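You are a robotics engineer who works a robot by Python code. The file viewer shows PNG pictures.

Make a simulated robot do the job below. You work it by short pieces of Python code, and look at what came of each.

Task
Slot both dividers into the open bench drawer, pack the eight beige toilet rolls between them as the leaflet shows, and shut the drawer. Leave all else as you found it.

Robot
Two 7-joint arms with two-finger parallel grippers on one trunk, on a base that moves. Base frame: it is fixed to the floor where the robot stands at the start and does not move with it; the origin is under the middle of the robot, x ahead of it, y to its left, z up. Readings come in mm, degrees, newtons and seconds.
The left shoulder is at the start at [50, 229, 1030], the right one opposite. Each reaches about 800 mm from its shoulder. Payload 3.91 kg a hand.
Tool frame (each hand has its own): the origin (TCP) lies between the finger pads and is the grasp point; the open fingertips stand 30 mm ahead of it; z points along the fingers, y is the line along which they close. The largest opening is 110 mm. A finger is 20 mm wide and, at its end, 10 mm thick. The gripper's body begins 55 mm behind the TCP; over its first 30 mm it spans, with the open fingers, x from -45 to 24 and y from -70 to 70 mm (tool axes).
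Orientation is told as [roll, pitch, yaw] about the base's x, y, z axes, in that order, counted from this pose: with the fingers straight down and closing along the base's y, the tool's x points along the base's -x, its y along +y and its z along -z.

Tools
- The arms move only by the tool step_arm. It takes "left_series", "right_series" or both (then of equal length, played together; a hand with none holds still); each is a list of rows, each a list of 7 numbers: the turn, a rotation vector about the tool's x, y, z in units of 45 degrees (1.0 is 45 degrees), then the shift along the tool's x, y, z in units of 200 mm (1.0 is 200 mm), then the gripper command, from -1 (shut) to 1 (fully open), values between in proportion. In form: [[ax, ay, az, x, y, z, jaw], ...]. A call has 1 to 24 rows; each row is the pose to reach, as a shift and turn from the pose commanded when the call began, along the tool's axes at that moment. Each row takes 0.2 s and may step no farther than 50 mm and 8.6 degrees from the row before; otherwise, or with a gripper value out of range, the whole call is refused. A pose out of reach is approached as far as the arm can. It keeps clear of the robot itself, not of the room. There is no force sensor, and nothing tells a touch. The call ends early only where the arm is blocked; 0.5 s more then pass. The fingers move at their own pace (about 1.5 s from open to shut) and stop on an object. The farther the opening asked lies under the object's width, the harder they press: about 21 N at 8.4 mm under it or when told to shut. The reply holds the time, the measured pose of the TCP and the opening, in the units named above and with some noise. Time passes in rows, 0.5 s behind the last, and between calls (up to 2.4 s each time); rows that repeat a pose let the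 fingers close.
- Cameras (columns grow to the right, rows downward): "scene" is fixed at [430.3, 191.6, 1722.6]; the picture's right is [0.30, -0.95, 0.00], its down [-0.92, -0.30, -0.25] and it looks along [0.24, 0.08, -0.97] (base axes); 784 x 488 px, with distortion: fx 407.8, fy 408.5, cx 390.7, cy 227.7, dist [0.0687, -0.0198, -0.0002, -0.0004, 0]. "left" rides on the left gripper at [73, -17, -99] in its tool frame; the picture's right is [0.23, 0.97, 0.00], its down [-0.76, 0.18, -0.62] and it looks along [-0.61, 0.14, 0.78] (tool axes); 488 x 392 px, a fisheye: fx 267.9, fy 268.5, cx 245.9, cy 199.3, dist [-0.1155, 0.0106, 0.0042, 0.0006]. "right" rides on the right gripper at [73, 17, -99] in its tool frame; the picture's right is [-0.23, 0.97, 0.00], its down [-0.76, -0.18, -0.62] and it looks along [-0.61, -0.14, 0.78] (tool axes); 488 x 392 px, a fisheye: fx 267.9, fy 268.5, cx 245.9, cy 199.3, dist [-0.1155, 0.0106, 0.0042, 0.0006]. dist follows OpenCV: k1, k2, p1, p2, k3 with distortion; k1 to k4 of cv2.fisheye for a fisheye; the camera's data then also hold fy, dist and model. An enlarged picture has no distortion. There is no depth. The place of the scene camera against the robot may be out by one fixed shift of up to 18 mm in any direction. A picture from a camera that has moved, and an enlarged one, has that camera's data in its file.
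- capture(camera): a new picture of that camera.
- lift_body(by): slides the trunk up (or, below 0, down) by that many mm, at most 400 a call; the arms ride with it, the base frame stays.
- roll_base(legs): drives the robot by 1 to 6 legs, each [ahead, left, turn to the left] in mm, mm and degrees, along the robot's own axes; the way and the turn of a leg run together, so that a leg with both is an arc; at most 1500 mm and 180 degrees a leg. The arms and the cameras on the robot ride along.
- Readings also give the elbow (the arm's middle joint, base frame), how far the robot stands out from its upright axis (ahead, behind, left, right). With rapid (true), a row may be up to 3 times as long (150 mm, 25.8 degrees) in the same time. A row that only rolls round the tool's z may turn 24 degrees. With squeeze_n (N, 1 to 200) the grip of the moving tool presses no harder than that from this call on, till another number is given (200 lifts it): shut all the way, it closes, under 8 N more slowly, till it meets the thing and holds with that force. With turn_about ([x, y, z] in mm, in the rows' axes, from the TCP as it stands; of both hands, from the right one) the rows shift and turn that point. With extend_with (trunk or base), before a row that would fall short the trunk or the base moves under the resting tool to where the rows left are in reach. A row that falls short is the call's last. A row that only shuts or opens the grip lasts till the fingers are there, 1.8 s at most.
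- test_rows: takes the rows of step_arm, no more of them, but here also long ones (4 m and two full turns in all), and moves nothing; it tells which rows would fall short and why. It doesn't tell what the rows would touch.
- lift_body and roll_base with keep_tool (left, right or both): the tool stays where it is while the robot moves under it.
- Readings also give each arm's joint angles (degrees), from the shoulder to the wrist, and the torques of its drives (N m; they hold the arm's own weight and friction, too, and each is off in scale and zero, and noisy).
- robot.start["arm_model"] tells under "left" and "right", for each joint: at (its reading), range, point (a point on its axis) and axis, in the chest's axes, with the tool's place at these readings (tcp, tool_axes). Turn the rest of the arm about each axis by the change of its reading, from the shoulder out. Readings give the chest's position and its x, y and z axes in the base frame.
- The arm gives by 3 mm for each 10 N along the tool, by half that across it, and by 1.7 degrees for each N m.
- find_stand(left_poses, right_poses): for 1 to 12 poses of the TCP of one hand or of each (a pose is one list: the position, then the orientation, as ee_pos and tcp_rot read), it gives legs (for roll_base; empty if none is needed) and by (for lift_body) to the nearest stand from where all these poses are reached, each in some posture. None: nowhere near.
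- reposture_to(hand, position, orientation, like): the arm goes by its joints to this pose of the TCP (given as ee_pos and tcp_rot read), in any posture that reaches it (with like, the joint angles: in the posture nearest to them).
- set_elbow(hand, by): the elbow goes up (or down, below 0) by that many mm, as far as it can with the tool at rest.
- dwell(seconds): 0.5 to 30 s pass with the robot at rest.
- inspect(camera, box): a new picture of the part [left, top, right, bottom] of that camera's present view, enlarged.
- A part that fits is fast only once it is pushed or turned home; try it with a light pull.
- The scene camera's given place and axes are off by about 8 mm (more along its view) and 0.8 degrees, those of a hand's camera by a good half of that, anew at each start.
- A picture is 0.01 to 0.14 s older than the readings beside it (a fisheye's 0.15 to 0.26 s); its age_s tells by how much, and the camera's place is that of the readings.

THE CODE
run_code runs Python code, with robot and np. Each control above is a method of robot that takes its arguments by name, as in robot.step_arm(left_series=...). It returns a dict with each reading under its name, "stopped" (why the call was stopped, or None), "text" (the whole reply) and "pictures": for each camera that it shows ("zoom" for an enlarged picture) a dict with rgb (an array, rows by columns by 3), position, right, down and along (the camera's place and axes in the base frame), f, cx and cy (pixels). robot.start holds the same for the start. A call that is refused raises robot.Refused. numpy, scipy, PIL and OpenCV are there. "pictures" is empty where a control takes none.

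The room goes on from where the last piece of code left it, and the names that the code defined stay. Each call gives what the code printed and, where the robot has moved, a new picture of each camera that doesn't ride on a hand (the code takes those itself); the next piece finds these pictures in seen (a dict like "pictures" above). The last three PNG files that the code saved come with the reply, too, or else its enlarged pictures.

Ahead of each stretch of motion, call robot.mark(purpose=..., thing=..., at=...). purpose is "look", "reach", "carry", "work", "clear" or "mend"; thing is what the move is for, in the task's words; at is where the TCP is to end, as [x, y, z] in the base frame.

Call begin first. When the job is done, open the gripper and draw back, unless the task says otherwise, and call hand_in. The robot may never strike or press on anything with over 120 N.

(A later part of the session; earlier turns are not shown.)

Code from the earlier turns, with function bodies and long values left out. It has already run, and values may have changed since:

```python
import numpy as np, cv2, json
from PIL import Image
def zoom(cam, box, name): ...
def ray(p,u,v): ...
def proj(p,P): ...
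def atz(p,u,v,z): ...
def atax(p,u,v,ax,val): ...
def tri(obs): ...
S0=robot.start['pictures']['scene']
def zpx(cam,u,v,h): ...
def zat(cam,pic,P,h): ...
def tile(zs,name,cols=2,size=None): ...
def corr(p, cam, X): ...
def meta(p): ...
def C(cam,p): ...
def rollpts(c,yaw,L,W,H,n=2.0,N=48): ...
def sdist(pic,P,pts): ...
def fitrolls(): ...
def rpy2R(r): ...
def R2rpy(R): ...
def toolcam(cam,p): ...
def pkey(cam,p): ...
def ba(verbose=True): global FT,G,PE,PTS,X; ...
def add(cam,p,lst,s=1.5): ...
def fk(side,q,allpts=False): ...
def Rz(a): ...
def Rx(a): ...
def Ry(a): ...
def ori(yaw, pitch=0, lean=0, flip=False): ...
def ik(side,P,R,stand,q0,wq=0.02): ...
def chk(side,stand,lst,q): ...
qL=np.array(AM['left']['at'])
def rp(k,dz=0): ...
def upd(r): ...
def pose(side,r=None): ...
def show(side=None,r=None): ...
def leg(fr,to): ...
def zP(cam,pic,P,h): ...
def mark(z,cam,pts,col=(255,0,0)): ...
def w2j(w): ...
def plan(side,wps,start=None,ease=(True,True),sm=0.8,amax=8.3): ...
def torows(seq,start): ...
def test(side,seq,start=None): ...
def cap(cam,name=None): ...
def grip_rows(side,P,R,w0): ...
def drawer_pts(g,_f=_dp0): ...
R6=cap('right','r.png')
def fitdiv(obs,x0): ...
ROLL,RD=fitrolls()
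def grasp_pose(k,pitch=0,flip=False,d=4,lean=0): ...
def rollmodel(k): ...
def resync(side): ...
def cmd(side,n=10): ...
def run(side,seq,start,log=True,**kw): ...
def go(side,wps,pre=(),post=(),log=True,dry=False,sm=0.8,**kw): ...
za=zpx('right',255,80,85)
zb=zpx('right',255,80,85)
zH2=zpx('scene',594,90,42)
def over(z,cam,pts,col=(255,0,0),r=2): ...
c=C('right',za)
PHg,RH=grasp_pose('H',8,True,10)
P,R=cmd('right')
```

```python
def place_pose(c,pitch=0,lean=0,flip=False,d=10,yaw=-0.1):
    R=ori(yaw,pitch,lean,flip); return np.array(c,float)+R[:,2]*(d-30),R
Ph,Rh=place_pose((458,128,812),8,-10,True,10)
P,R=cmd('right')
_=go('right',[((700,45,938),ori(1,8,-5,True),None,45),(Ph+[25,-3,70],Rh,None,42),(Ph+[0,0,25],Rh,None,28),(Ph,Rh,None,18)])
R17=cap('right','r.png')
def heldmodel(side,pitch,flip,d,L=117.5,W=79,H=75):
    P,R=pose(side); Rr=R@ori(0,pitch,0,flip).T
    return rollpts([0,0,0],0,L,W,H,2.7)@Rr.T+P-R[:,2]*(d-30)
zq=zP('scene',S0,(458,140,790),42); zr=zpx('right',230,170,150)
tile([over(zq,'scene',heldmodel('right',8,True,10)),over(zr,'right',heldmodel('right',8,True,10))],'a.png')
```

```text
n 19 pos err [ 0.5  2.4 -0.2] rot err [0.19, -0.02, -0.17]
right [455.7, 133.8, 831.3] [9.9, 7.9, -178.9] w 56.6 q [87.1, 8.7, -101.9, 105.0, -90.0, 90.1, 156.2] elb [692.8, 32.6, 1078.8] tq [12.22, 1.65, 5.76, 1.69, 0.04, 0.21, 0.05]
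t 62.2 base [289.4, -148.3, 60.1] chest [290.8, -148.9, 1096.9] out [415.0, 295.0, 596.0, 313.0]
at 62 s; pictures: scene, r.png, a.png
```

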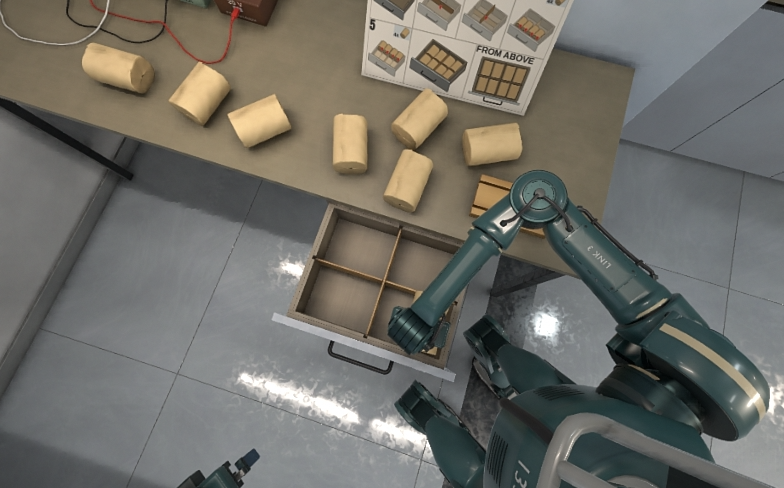

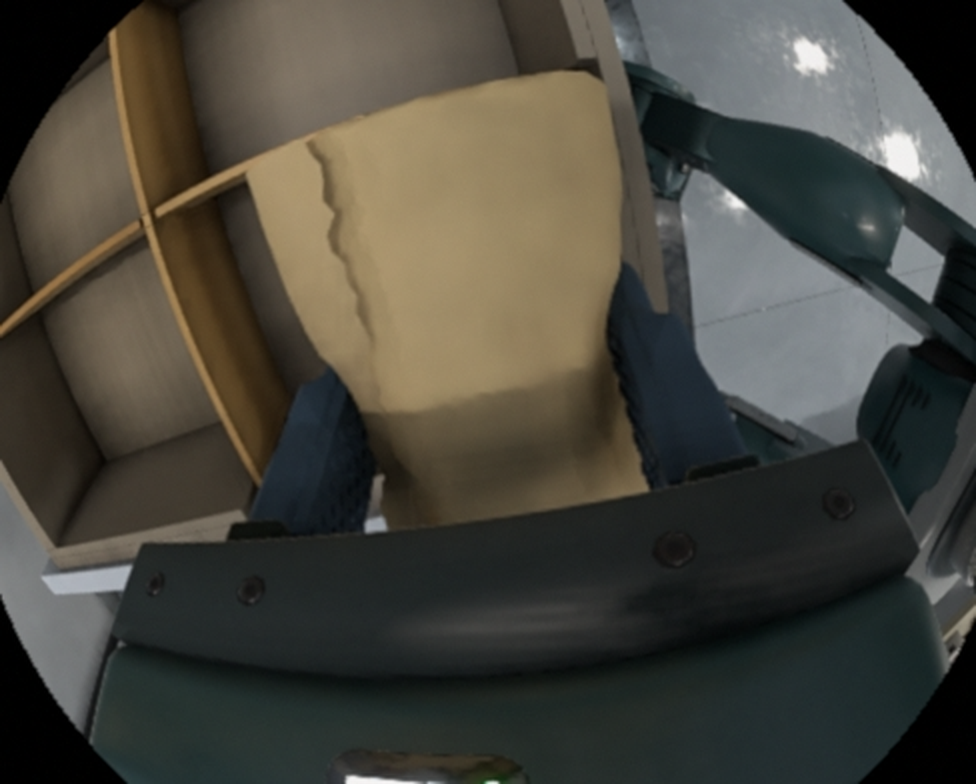

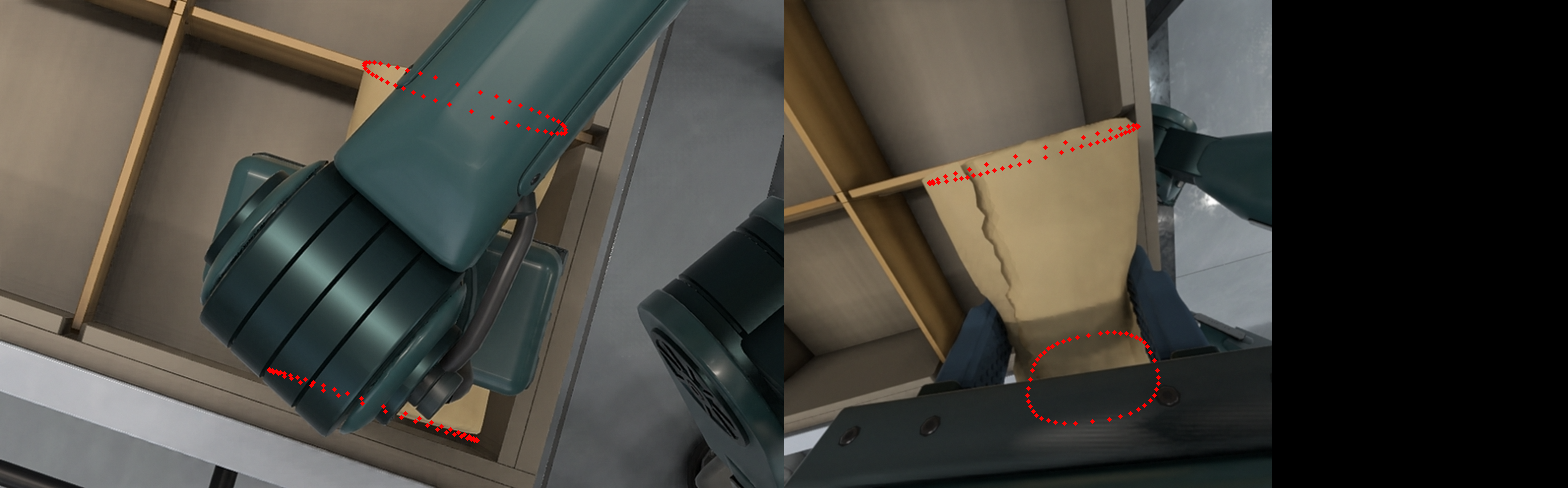

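```python
Pp,Rp=place_pose((456.3,121.3,703.5),8,-10,True,10,yaw=-1.5)
robot.mark(purpose='carry',thing='toilet roll',at=Pp.tolist())
_=go('right',[(Pp+[0,5,85],Rp,None,16),(Pp+[0,4,25],Rp,None,20),(Pp,Rp,None,10)],post=[w2j(67),w2j(67)])
R18=cap('right','r.png')
zq=zP('scene',S0,(458,140,720),42); zr=zpx('right',230,170,150)
tile([over(zq,'scene',heldmodel('right',8,True,10)),over(zr,'right',heldmodel('right',8,True,10))],'a.png')
```

```text
n 11 pos err [-0.2  1.2 -0.6] rot err [-0.0, -0.02, 0.2]
right [453.4, 126.0, 722.4] [10.1, 7.9, -179.9] w 66.3 q [76.3, 6.4, -111.0, 97.7, -101.3, 81.4, 155.8] elb [676.6, 30.3, 1015.2] tq [12.26, 0.38, 5.49, 2.19, -0.03, 0.18, 0.09]
t 64.7 base [289.4, -148.3, 60.1] chest [290.7, -148.9, 1096.9] out [415.0, 295.0, 596.0, 302.0]
at 65 s; pictures: scene, r.png, a.png
```

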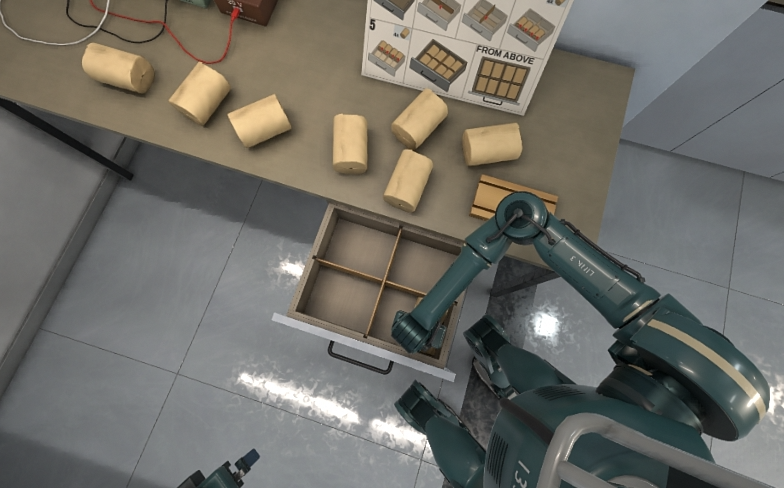

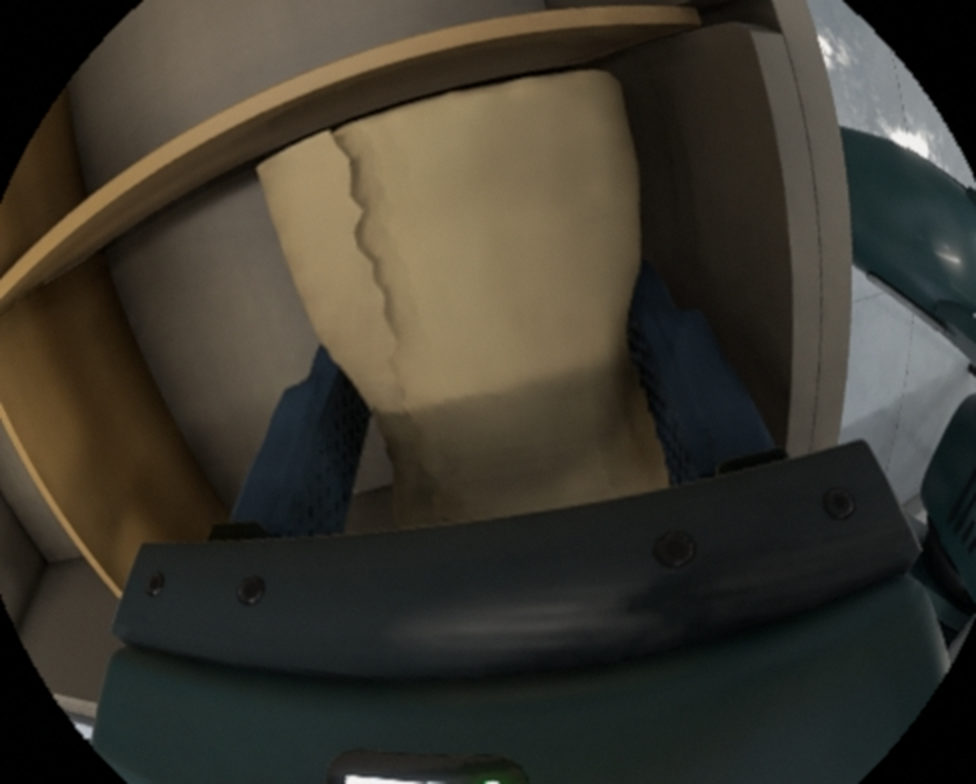

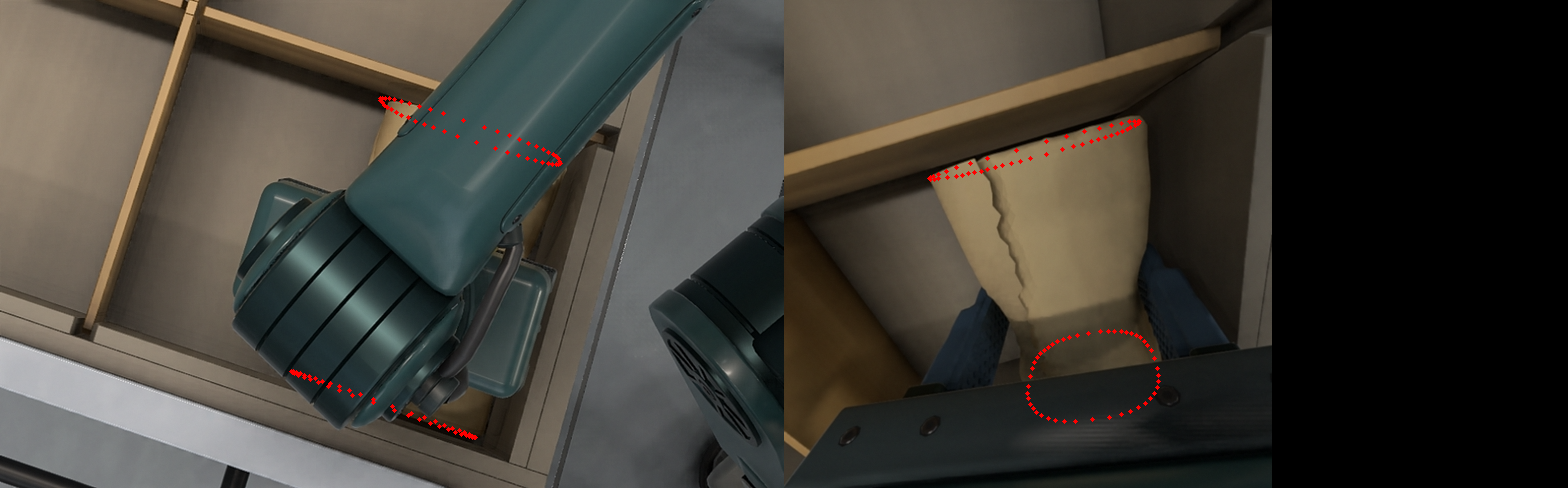

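```python
P,R=cmd('right')
PG,RG=grasp_pose('G',0,True,-6)
robot.mark(purpose='reach',thing='toilet roll',at=PG.tolist())
_=go('right',[(P-R[:,2]*50,R,None,22),(P-R[:,2]*50+[5,0,60],R,None,38),((640,125,925),ori(-22,3,-5,True),90,45),(PG+[-20,0,62],RG,98,45),(PG+[0,0,35],RG,98,28),(PG,RG,98,18)])
R19=cap('right'); zr=zpx('right',240,170,160)
zq=zP('scene',S0,(458,160,720),42)
tile([zq,over(zr,'right',rollmodel('G'))],'a.png')
```

```text
n 19 pos err [-0.7 -1.3  1.2] rot err [-0.09, 0.18, -0.07]
right [894.3, 100.8, 874.7] [0.2, 0.0, 115.5] w 97.7 q [90.5, 57.6, -96.9, 77.6, -88.1, 83.9, 144.2] elb [824.4, -189.0, 1095.5] tq [12.24, 1.83, 5.65, 0.66, -0.17, -0.08, 0.06]
t 69.0 base [289.4, -148.3, 60.1] chest [290.7, -148.9, 1097.1] out [580.0, 295.0, 597.0, 541.0]
at 69 s; pictures: scene, a.png
```

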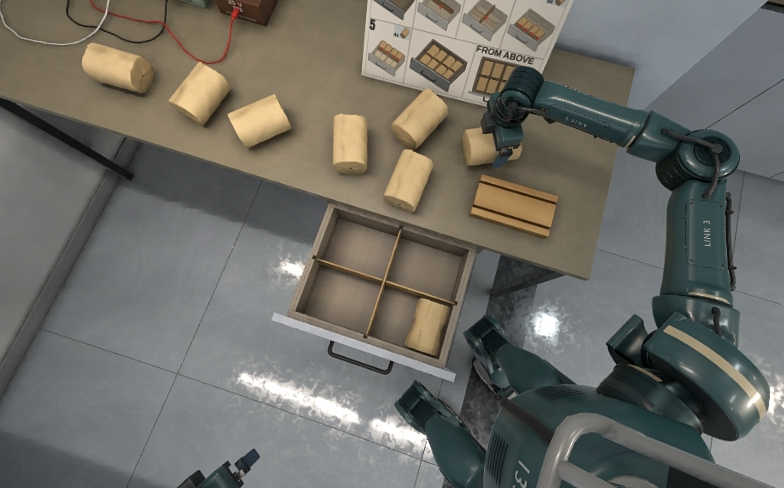

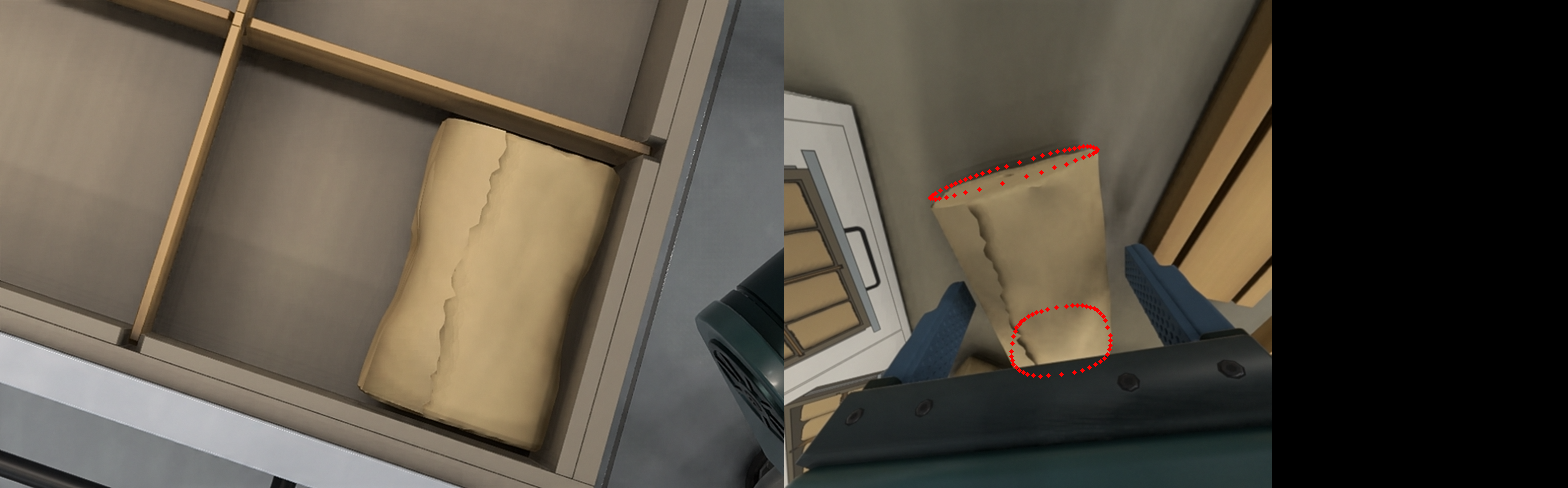

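```python
c=C('scene',zq)
print('H left side',[atz(c,u,v,700) for u,v in [(441,122),(411,228),(400,280),(358,388)]],'right',[atz(c,u,v,708) for u,v in [(617,172),(573,285),(541,448)]])
_=go('right',[(PG,RG,92,10)],post=[-1.0,-1.0,-1.0],squeeze_n=4)
R20=cap('right','r.png'); zr=zpx('right',240,170,160)
tile([zpx('scene',492,144,42),over(zr,'right',rollmodel('G'))],'a.png')
```

```text
H left side [array([513.6, 153.8, 700. ]), array([467.4, 153. , 700. ]), array([445.6, 151.2, 700. ]), array([398.6, 154.9, 700. ])] right [array([515.7,  77.6, 708. ]), array([465.6,  82.4, 708. ]), array([399.2,  76.8, 708. ])]
n 5 pos err [-0.1 -0.   0.8] rot err [0.0, 0.22, -0.07]
right [894.9, 102.1, 874.3] [0.2, -0.1, 115.5] w 66.3 q [90.5, 57.5, -96.9, 77.4, -88.2, 83.8, 144.1] elb [824.4, -189.0, 1095.5] tq [12.84, 1.1, 5.74, 0.57, -0.08, 0.08, 0.09]
t 72.1 base [289.4, -148.3, 60.1] chest [290.7, -148.9, 1097.0] out [580.0, 295.0, 597.0, 540.0]
at 72 s; pictures: scene, r.png, a.png
```

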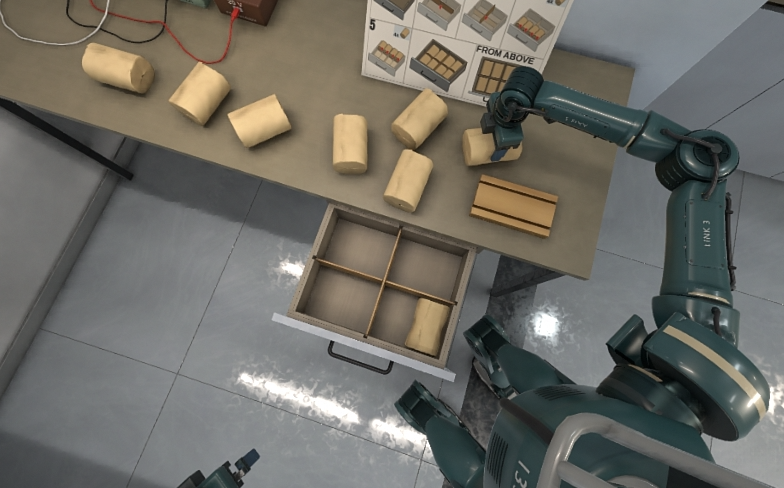

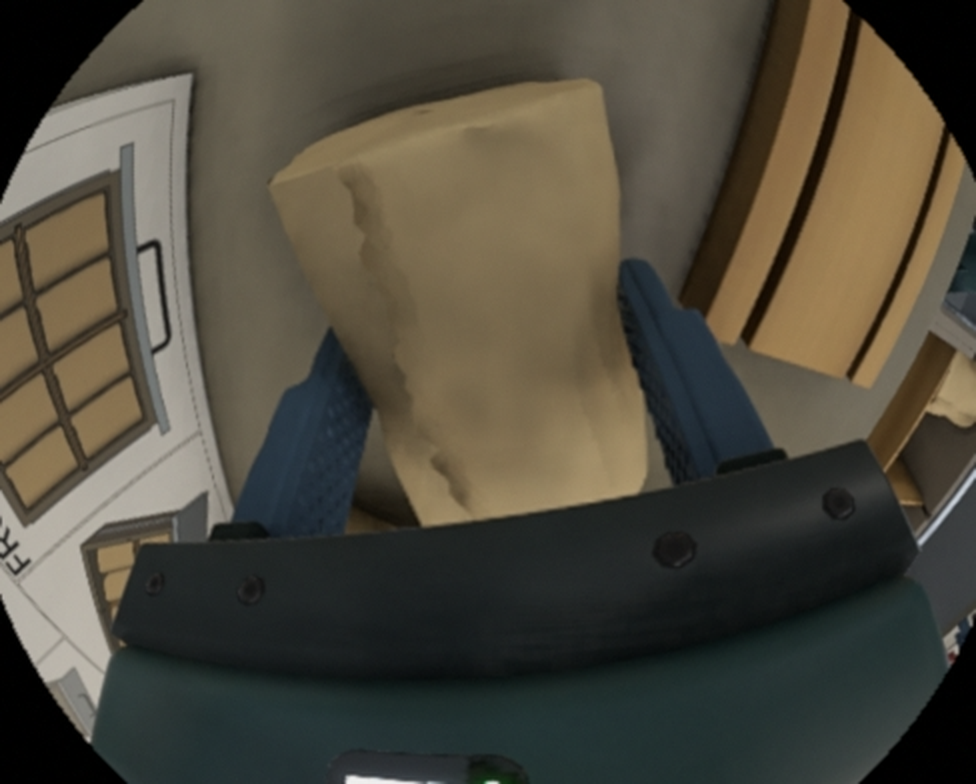

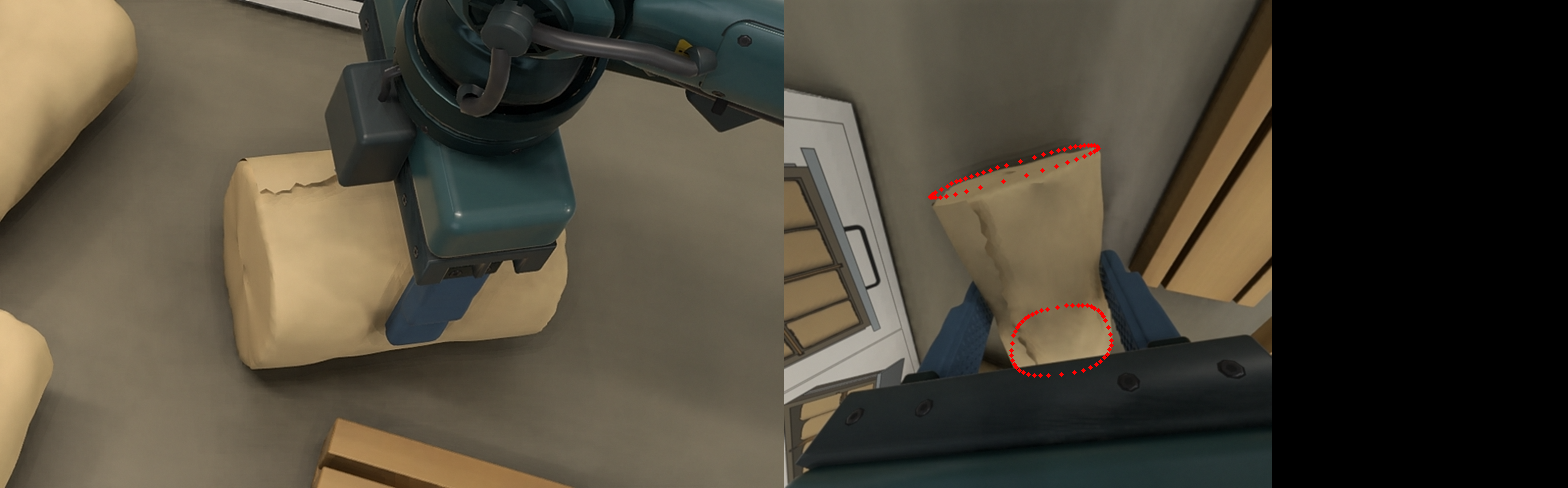

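```python
P,R=cmd('right')
Ph,Rh=place_pose((457.5,199.5,808),0,0,True,-7)
robot.mark(purpose='carry',thing='toilet roll',at=[457.5,199.5,745])
_=go('right',[(P+[0,0,20],R,None,12),(P+[-15,-3,65],R,None,25)])
R21=cap('right','r.png')
tile([zpx('scene',492,144,42),over(zpx('right',240,170,160),'right',heldmodel('right',0,True,-7))],'a.png')
```

```text
n 5 pos err [ 1.1 -0.  -0.1] rot err [0.0, 0.21, -0.07]
right [881.1, 99.1, 938.5] [0.2, -0.1, 115.5] w 66.1 q [96.7, 58.9, -93.9, 81.7, -86.7, 92.3, 147.1] elb [818.8, -194.3, 1116.4] tq [12.96, -0.47, 6.52, 0.04, -0.03, 0.03, -0.01]
t 73.6 base [289.4, -148.3, 60.1] chest [290.8, -148.8, 1097.0] out [570.0, 295.0, 596.0, 543.0]
at 74 s; pictures: scene, r.png, a.png
```

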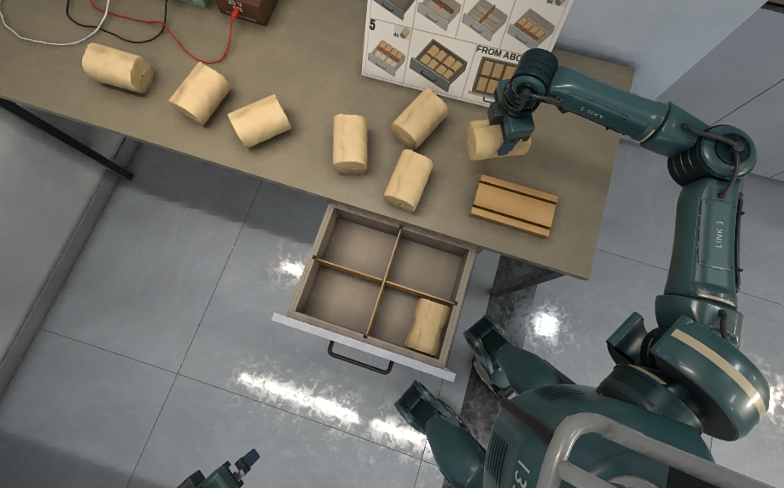

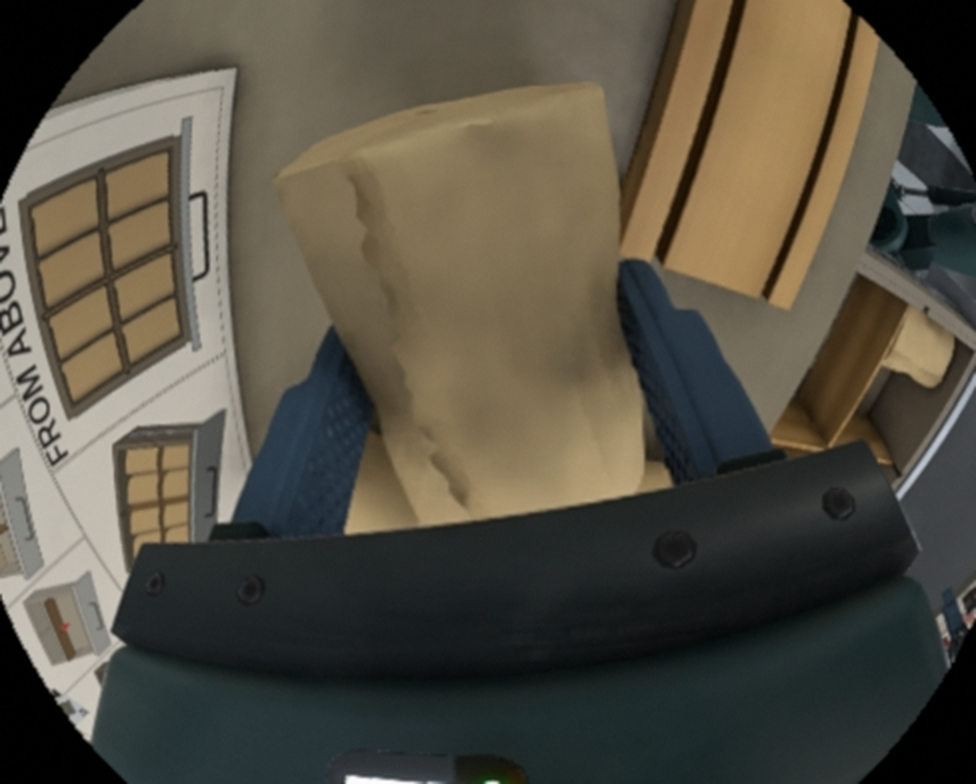

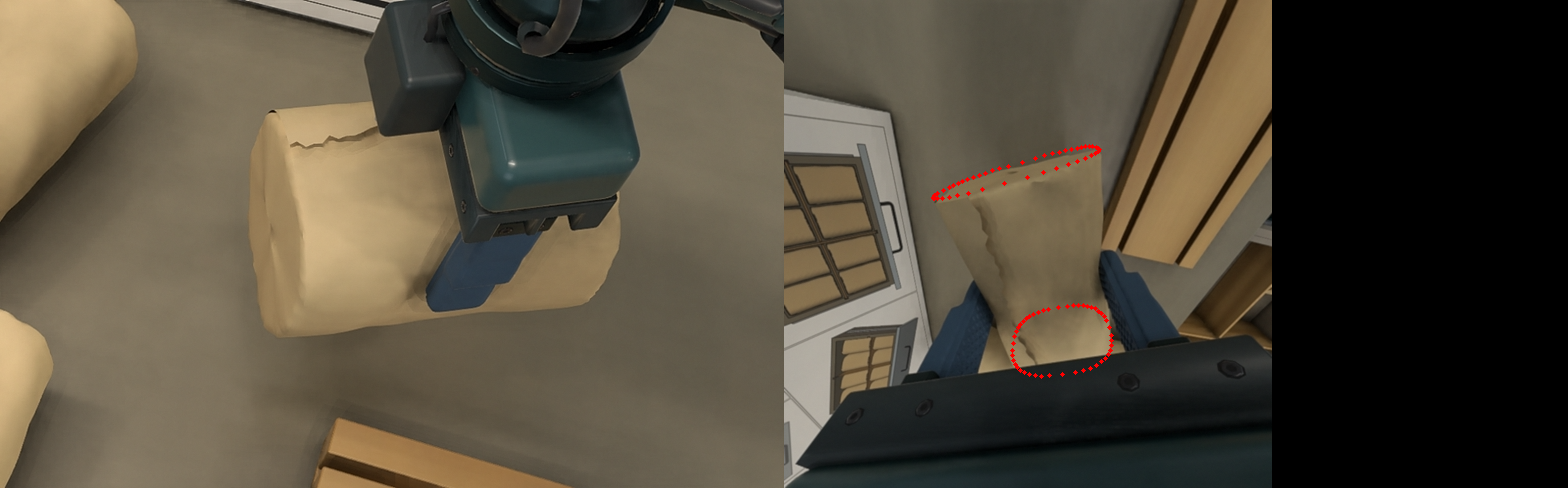

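```python
_=go('right',[((640,125,935),ori(-15,0,0,True),None,42),(Ph+[20,-5,55],Rh,None,42),(Ph+[0,0,20],Rh,None,26),(Ph,Rh,None,16)])
R22=cap('right','r.png')
zq=zP('scene',S0,(458,190,790),42); zr=zpx('right',230,170,150)
tile([over(zq,'scene',heldmodel('right',0,True,-7)),over(zr,'right',np.r_[heldmodel('right',0,True,-7),[[x,245.7,744.4] for x in range(400,650,20)],[[522.8,y,744.4] for y in range(80,420,20)]])],'a.png')
```

```text
n 15 pos err [-1.6  1.  -0.7] rot err [-0.2, -0.2, -0.0]
right [455.9, 200.5, 844.3] [0.2, 0.2, 179.9] w 66.1 q [88.2, 10.1, -98.9, 98.4, -93.1, 81.3, 148.7] elb [695.9, 28.1, 1082.4] tq [13.15, 1.07, 6.62, 1.14, -0.23, -0.03, 0.06]
t 77.0 base [289.4, -148.3, 60.1] chest [290.9, -148.9, 1095.6] out [446.0, 295.0, 597.0, 315.0]
at 77 s; pictures: scene, r.png, a.png
```

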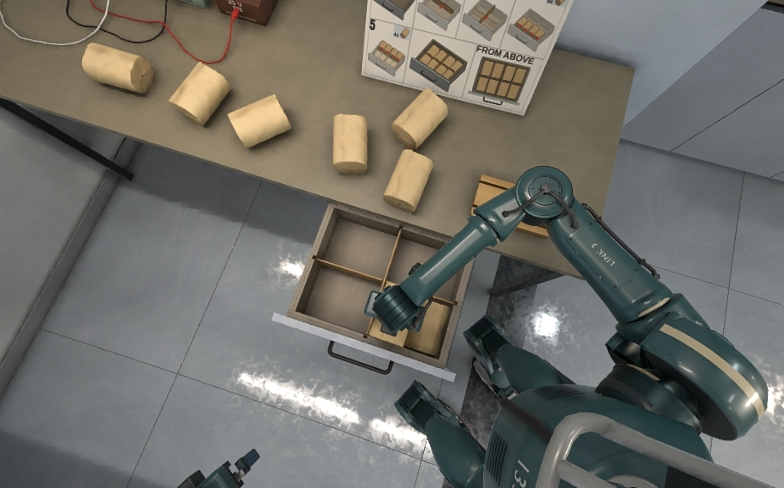

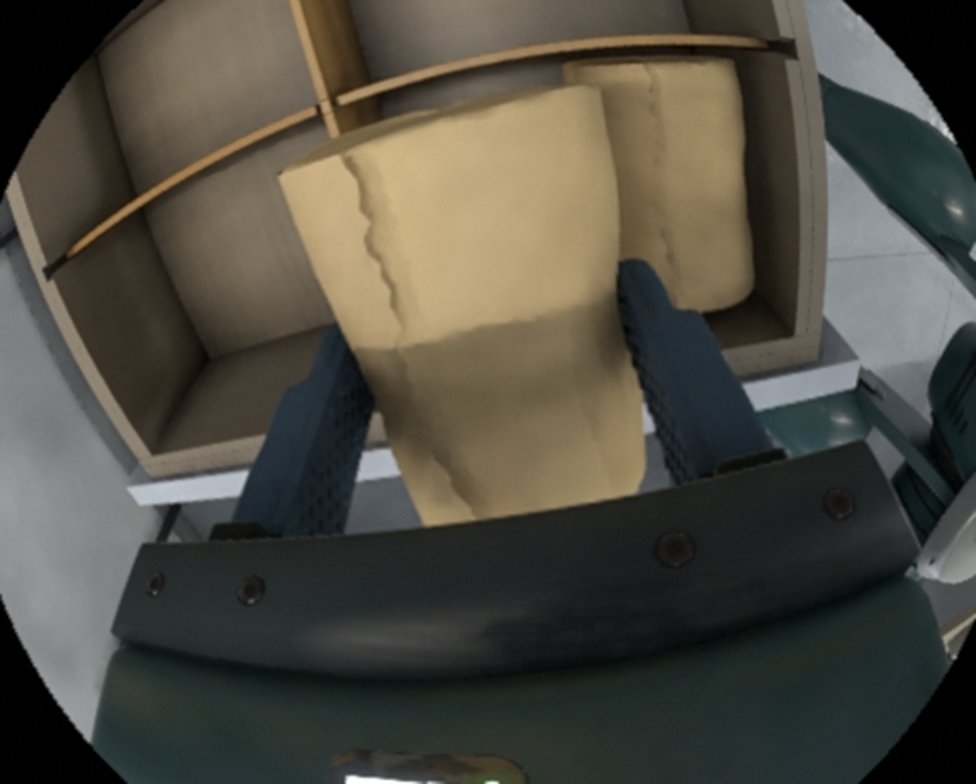

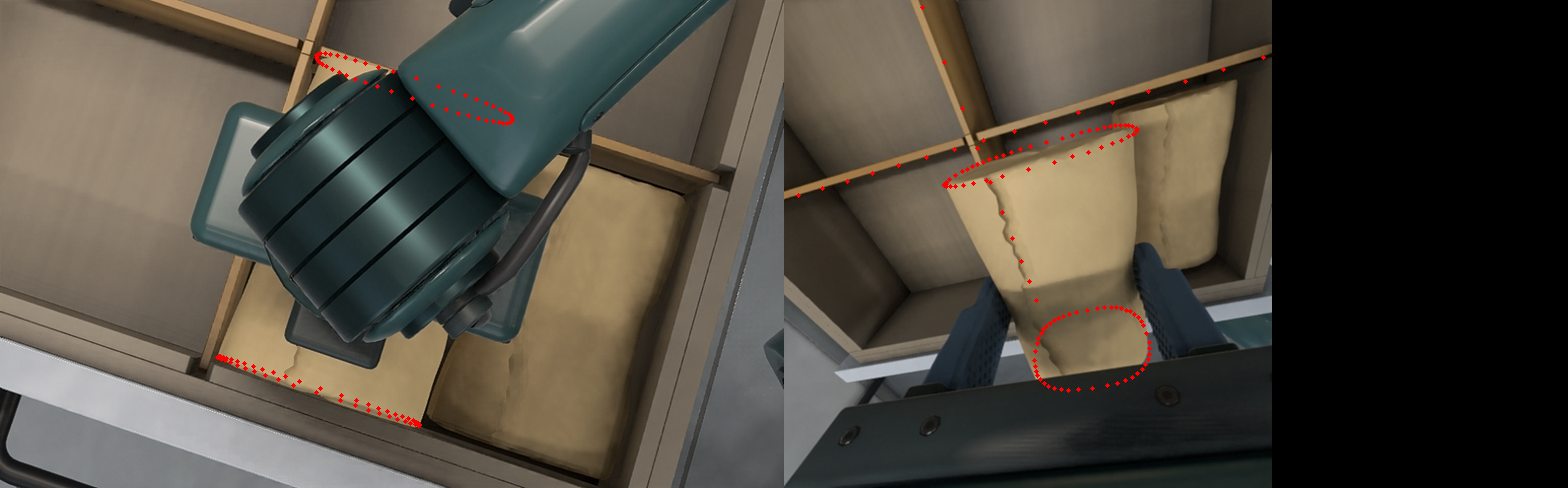

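```python
Pp,Rp=place_pose((457.5,197.3,711.5),0,0,True,-7)
_=go('right',[(Pp+[0,1.5,70],Rp,None,16),(Pp+[0,0.5,25],Rp,None,18),(Pp,Rp,None,10)],post=[w2j(75),w2j(75)])
R23=cap('right','r.png')
zq=zP('scene',S0,(458,190,720),42); zr=zpx('right',230,170,150)
tile([over(zq,'scene',heldmodel('right',0,True,-7)),over(zr,'right',heldmodel('right',0,True,-7))],'a.png')
```

```text
n 10 pos err [0.  0.7 0.4] rot err [0.1, -0.1, 0.0]
right [457.5, 198.0, 748.9] [-0.1, 0.1, 179.9] w 74.9 q [78.8, 8.5, -105.9, 92.8, -102.5, 73.3, 147.7] elb [689.3, 27.5, 1024.7] tq [13.04, 1.14, 5.98, 1.89, -0.1, 0.06, 0.06]
t 79.3 base [289.4, -148.3, 60.1] chest [290.9, -148.9, 1095.6] out [444.0, 295.0, 597.0, 314.0]
at 79 s; pictures: scene, r.png, a.png
```

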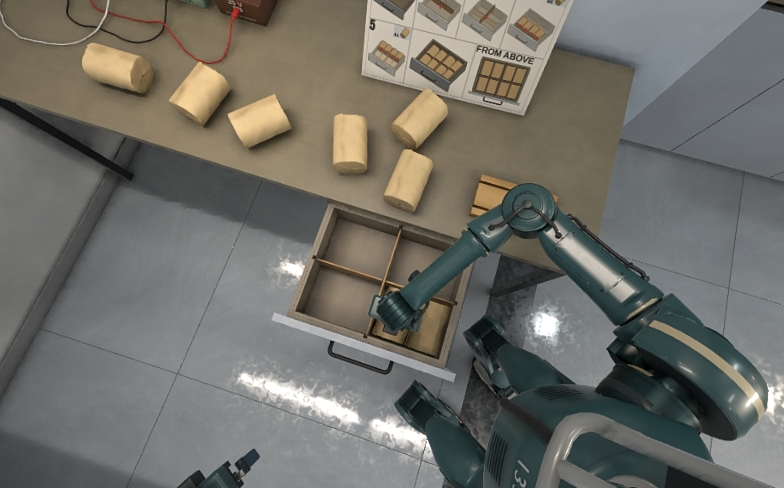

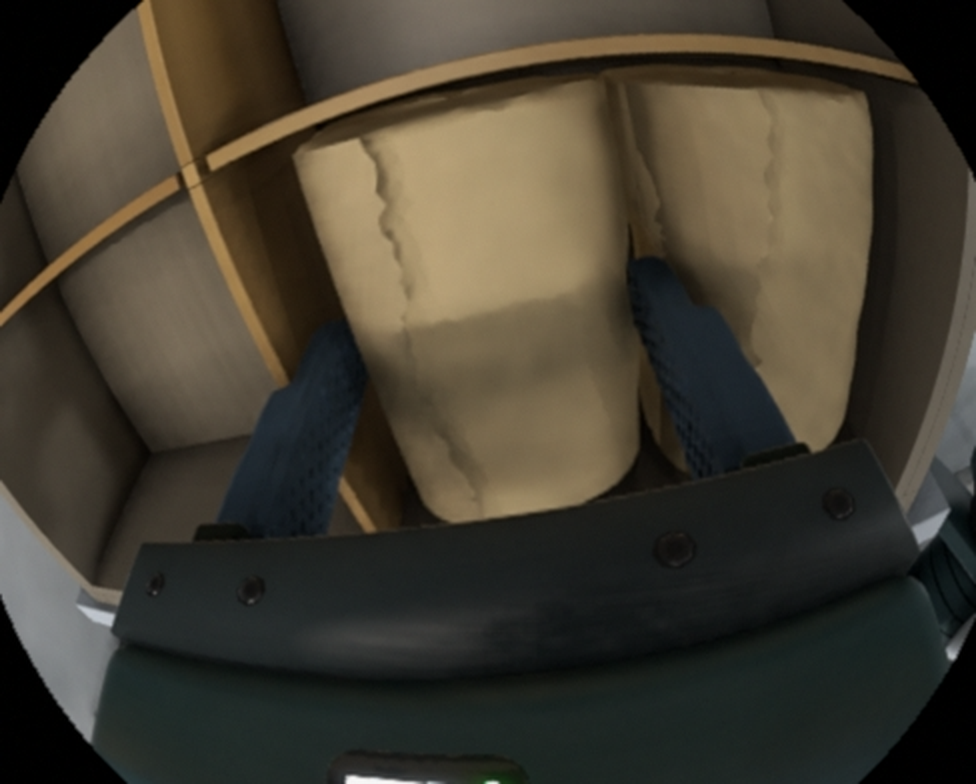

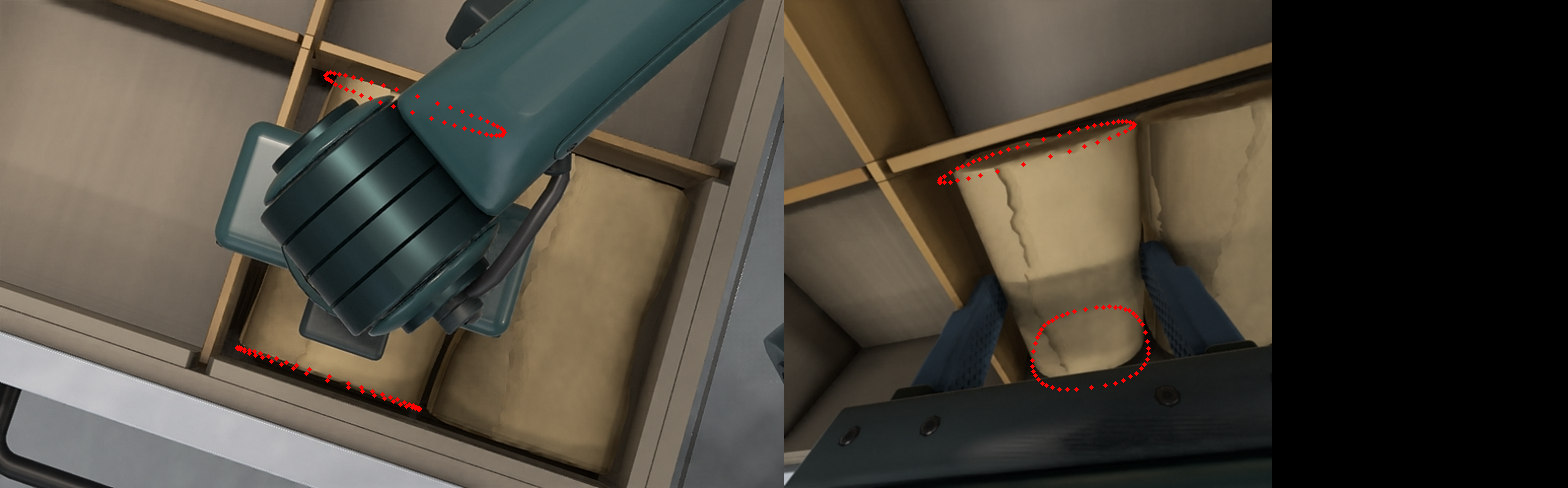

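```python
zl1=robot.inspect(camera='right',box=[420,150,488,320])['pictures']['zoom']
zs1=zoom('scene',[380,300,680,488],'b.png')
def legmodel(base):
    bx,by,bh=base; pts=[]
    for sy in (-1,1):
        for x in (-100,0,100,200):
            for z in (450,550,650,750,850): pts.append(Rz(bh)@np.array([x,sy*140,z])+[bx,by,0])
    return np.array(pts)
ims=[]
for p in (R6,R17):
    im=cv2.resize(p['rgb'],(976,784),interpolation=cv2.INTER_LANCZOS4)
    im=np.clip(im.astype(float)*1.5,0,255).astype(np.uint8)
    for sy,col in ((-1,(255,0,0)),(1,(255,255,0))):
        for x in (0,100,200):
            L=np.array([Rz(60.1)@np.array([x,sy*140,z])+[290,-149,0] for z in (450,550,650,750,850)])
            uv=(proj(C('right',p),L)*2).astype(int)
            for a,b in zip(uv[:-1],uv[1:]): cv2.line(im,tuple(a),tuple(b),col,1)
            for k,a in enumerate(uv): cv2.circle(im,tuple(a),4 if k==2 else 2,col,-1)
    ims.append(im)
tile(ims,'a.png')
```

```text
at 79 s; pictures: b.png, a.png
```

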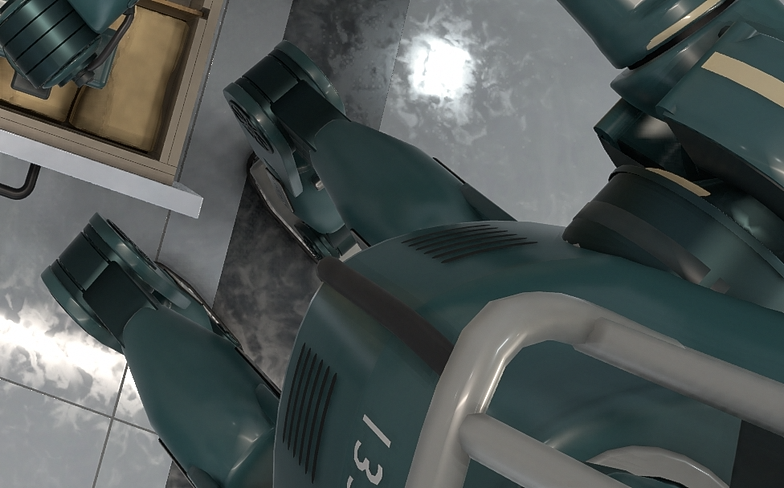

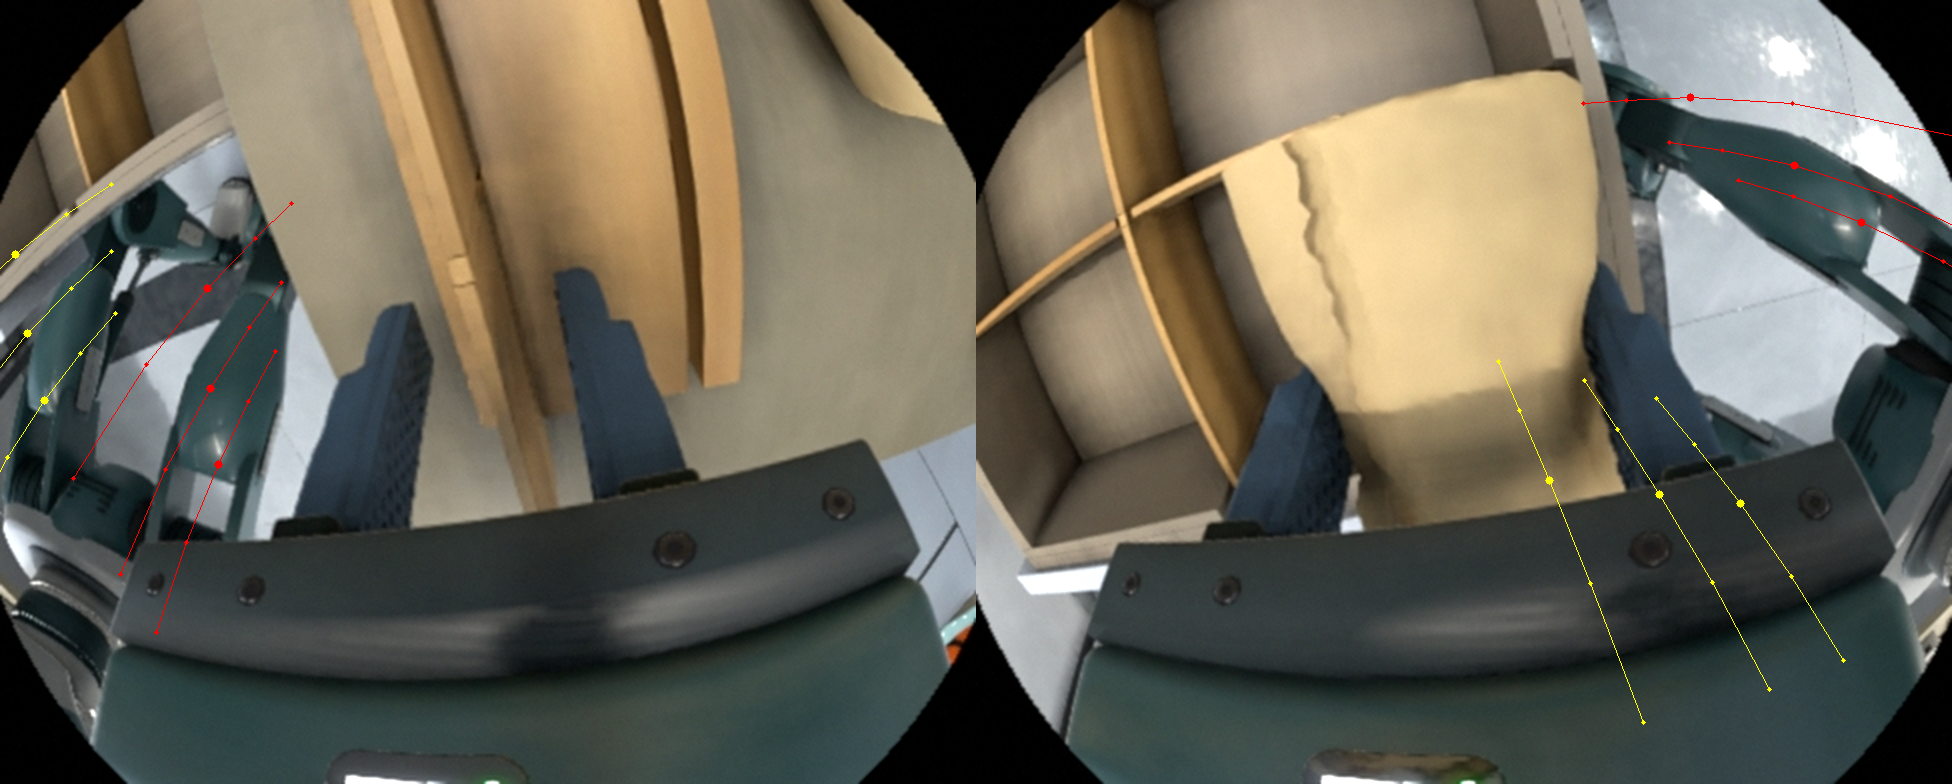

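```python
def lists(pA=20,pE=20):
    gl=[('C',*grasp_pose('C',0,False,-6)),('Cup',grasp_pose('C',0,False,-6)[0]+[-20,0,70],grasp_pose('C')[1]),('Cin',*place_pose((457.5,297.5,711.5),0,0,False,-6))]
    ROLL['A2']=ROLL['A']+[0,0,180]
    gl+=[('A',*grasp_pose('A2',pA,False,0)),('Ain',*place_pose((590.5,370,703),pA,14,False,0)),('B',*grasp_pose('B',0,False,-6)),('Bin',*place_pose((590.5,297.5,711.5),0,0,False,-6))]
    gr=[('mid',(620,330,1000),ori(-180)),('E',*grasp_pose('E',pE,True,0)),('Ein',*place_pose((590.5,124,703),pE,-14,True,0)),('D',*grasp_pose('D',0,True,-6)),('Din',*place_pose((590.5,197,711.5),0,0,True,-6))]
    return gl,gr
for st in [(215,470,0,1090),(215,490,-8,1090),(220,450,-5,1090),(225,500,-5,1090)]:
    print(st); gl,gr=lists()
    chk('left',st,gl,qL); chk('right',st,gr,np.array([70,15,-85,90,-105,95,100.]))
```

```text
(215, 470, 0, 1090)
C          [  66.   20.  -50.   69.   56. -108.  -10.] err 0.0 elbow [540. 792. 980.] d 524
Cup        [  75.   25.  -57.   76.   69. -112.   -3.] err 0.0 elbow [ 546.  815. 1028.] d 506
Cin        [  35.  -18.  -77.   87.   32. -109.   87.] err 0.0 elbow [434. 586. 856.] d 471
A          [ 73.  38. -51.  36.  39. -93.  82.] err 0.0 elbow [ 513.  876. 1028.] d 592
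Ain        [  52.  -11.  -89.   81.   31. -105.   85.] err 0.0 elbow [502. 621. 905.] d 491
B          [  71.   36.  -56.   59.   65. -101.    6.] err 0.0 elbow [ 515.  867. 1016.] d 549
Bin        [ 51. -19. -72.  64.  43. -97.  73.] err 0.0 elbow [492. 580. 914.] d 539
mid        [ 86.  37. -66. 111. -85. 111.  74.] err 0.0 elbow [ 522.   67. 1081.] d 379
E          [  83.   16.  -84.   46. -114.   77.   55.] err 0.0 elbow [ 567.  177. 1055.] d 577
Ein        [  64.   72. -102.  125. -145.   69.   67.] err 0.0 elbow [ 364.  -49. 1037.] d 319
D          [  81.    8.  -78.   55. -104.   94.   27.] err 0.0 elbow [ 572.  217. 1047.] d 559
Din        [  60.   63.  -84.  115. -111.   77.   54.] err 0.0 elbow [ 404.  -26. 1013.] d 362
(215, 490, -8, 1090)
C          [  61.   30.  -46.   79.   58. -111.   -4.] err 0.0 elbow [562. 816. 968.] d 495
Cup        [  73.   36.  -56.   85.   74. -112.    4.] err 0.0 elbow [ 571.  841. 1026.] d 476
Cin        [  38.  -15.  -76.   88.   35. -108.   94.] err 0.0 elbow [467. 588. 861.] d 468
A          [ 62.  53. -44.  55.  43. -99.  89.] err 0.0 elbow [ 509.  921. 1009.] d 559
Ain        [  50.   -7.  -84.   83.   29. -108.   88.] err 0.0 elbow [522. 621. 896.] d 484
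B          [  63.   48.  -49.   72.   66. -103.   12.] err 0.0 elbow [ 527.  899. 1004.] d 517
Bin        [ 50. -14. -68.  68.  41. -99.  77.] err 0.0 elbow [512. 586. 904.] d 529
mid        [ 87.  30. -68. 104. -87. 111.  66.] err 0.0 elbow [ 489.   81. 1084.] d 407
E          [  85.   -3.  -85.   20. -109.   71.   41.] err 0.1 elbow [ 542.  250. 1063.] d 608
Ein        [  67.   64. -101.  118. -142.   68.   60.] err 0.0 elbow [ 333.  -31. 1027.] d 348
D          [  82.   -4.  -77.   41. -105.   93.   18.] err 0.0 elbow [ 541.  256. 1054.] d 585
Din        [  61.   54.  -82.  107. -111.   80.   46.] err 0.0 elbow [374.  -4. 994.] d 393
(220, 450, -5, 1090)
C          [  61.   31.  -46.   79.   58. -110.   -8.] err 0.0 elbow [548. 798. 970.] d 497
Cup        [  73.   37.  -56.   84.   73. -112.   -0.] err 0.0 elbow [ 554.  824. 1027.] d 479
Cin        [  34.  -11.  -75.   96.   33. -112.   92.] err 0.0 elbow [455. 583. 843.] d 439
A          [ 67.  48. -45.  44.  40. -94.  82.] err 0.0 elbow [ 513.  878. 1019.] d 581
Ain        [  49.   -2.  -85.   90.   29. -109.   87.] err 0.0 elbow [521. 620. 889.] d 459
B          [  66.   47.  -51.   67.   66. -102.    6.] err 0.0 elbow [ 517.  869. 1009.] d 531
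Bin        [  47.  -10.  -68.   76.   40. -102.   76.] err 0.0 elbow [509. 583. 889.] d 505
mid        [ 87.  27. -68. 106. -87. 111.  74.] err 0.0 elbow [ 521.   67. 1083.] d 399
E          [  84.    3.  -86.   34. -112.   74.   51.] err 0.0 elbow [ 558.  196. 1060.] d 595
Ein        [  67.   63. -104.  123. -144.   73.   68.] err 0.0 elbow [ 371.  -61. 1023.] d 327
D          [  82.   -4.  -77.   44. -105.   93.   23.] err 0.0 elbow [ 558.  233. 1051.] d 581
Din        [  59.   53.  -82.  112. -113.   82.   55.] err 0.0 elbow [404. -33. 989.] d 374
(225, 500, -5, 1090)
C          [  62.   25.  -48.   78.   58. -110.   -3.] err 0.0 elbow [564. 819. 969.] d 498
Cup        [  74.   31.  -58.   84.   73. -112.    5.] err 0.0 elbow [ 574.  844. 1027.] d 480
Cin        [  38.  -19.  -79.   84.   36. -107.   94.] err 0.0 elbow [466. 590. 868.] d 481
A          [  63.   50.  -46.   57.   42. -100.   91.] err 0.0 elbow [ 509.  932. 1007.] d 556
Ain        [  51.  -12.  -87.   79.   30. -107.   87.] err 0.0 elbow [518. 621. 901.] d 496
B          [  65.   44.  -51.   72.   66. -103.   14.] err 0.0 elbow [ 530.  906. 1002.] d 516
Bin        [ 51. -19. -71.  63.  42. -98.  77.] err 0.0 elbow [510. 586. 913.] d 541
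mid        [ 86.  36. -66. 110. -86. 111.  69.] err 0.0 elbow [ 500.   77. 1081.] d 384
E          [  83.   11.  -84.   42. -113.   75.   50.] err 0.0 elbow [ 556.  201. 1056.] d 585
Ein        [  65.   71. -101.  121. -144.   66.   61.] err 0.0 elbow [ 335.  -28. 1036.] d 334
D          [  81.    6.  -78.   54. -103.   94.   24.] err 0.0 elbow [ 560.  230. 1048.] d 561
Din        [  61.   61.  -84.  112. -110.   77.   48.] err 0.0 elbow [ 380.   -5. 1011.] d 375
at 79 s; pictures: none, as the robot has not moved
```

```python
P,R=cmd('right')
PF,RF=grasp_pose('F',0,True,-2)
robot.mark(purpose='reach',thing='toilet roll',at=PF.tolist())
_=go('right',[(P+[0,-1,35],R,None,16),(P+[3,0,75],R,80,32),((640,245,922),RF,98,45),(PF+[-25,0,58],RF,98,40),(PF+[0,0,32],RF,98,26),(PF,RF,98,16)])
R24=cap('right'); zr=zpx('right',240,170,160)
zq=zP('scene',S0,(458,160,720),42)
tile([zq,over(zr,'right',rollmodel('F'))],'a.png')
```

```text
n 15 pos err [ 1.2 -1.  -0.3] rot err [0.12, 0.29, 0.22]
right [750.3, 259.6, 869.2] [-0.1, -0.3, 176.3] w 98.3 q [89.1, 27.8, -95.7, 64.9, -87.8, 84.0, 100.6] elb [765.8, -41.2, 1088.8] tq [15.93, 0.95, 5.68, 0.3, -0.15, -0.04, 0.14]
t 82.8 base [289.4, -148.3, 60.1] chest [291.3, -149.5, 1094.9] out [646.0, 295.0, 596.0, 421.0]
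at 83 s; pictures: scene, a.png
```

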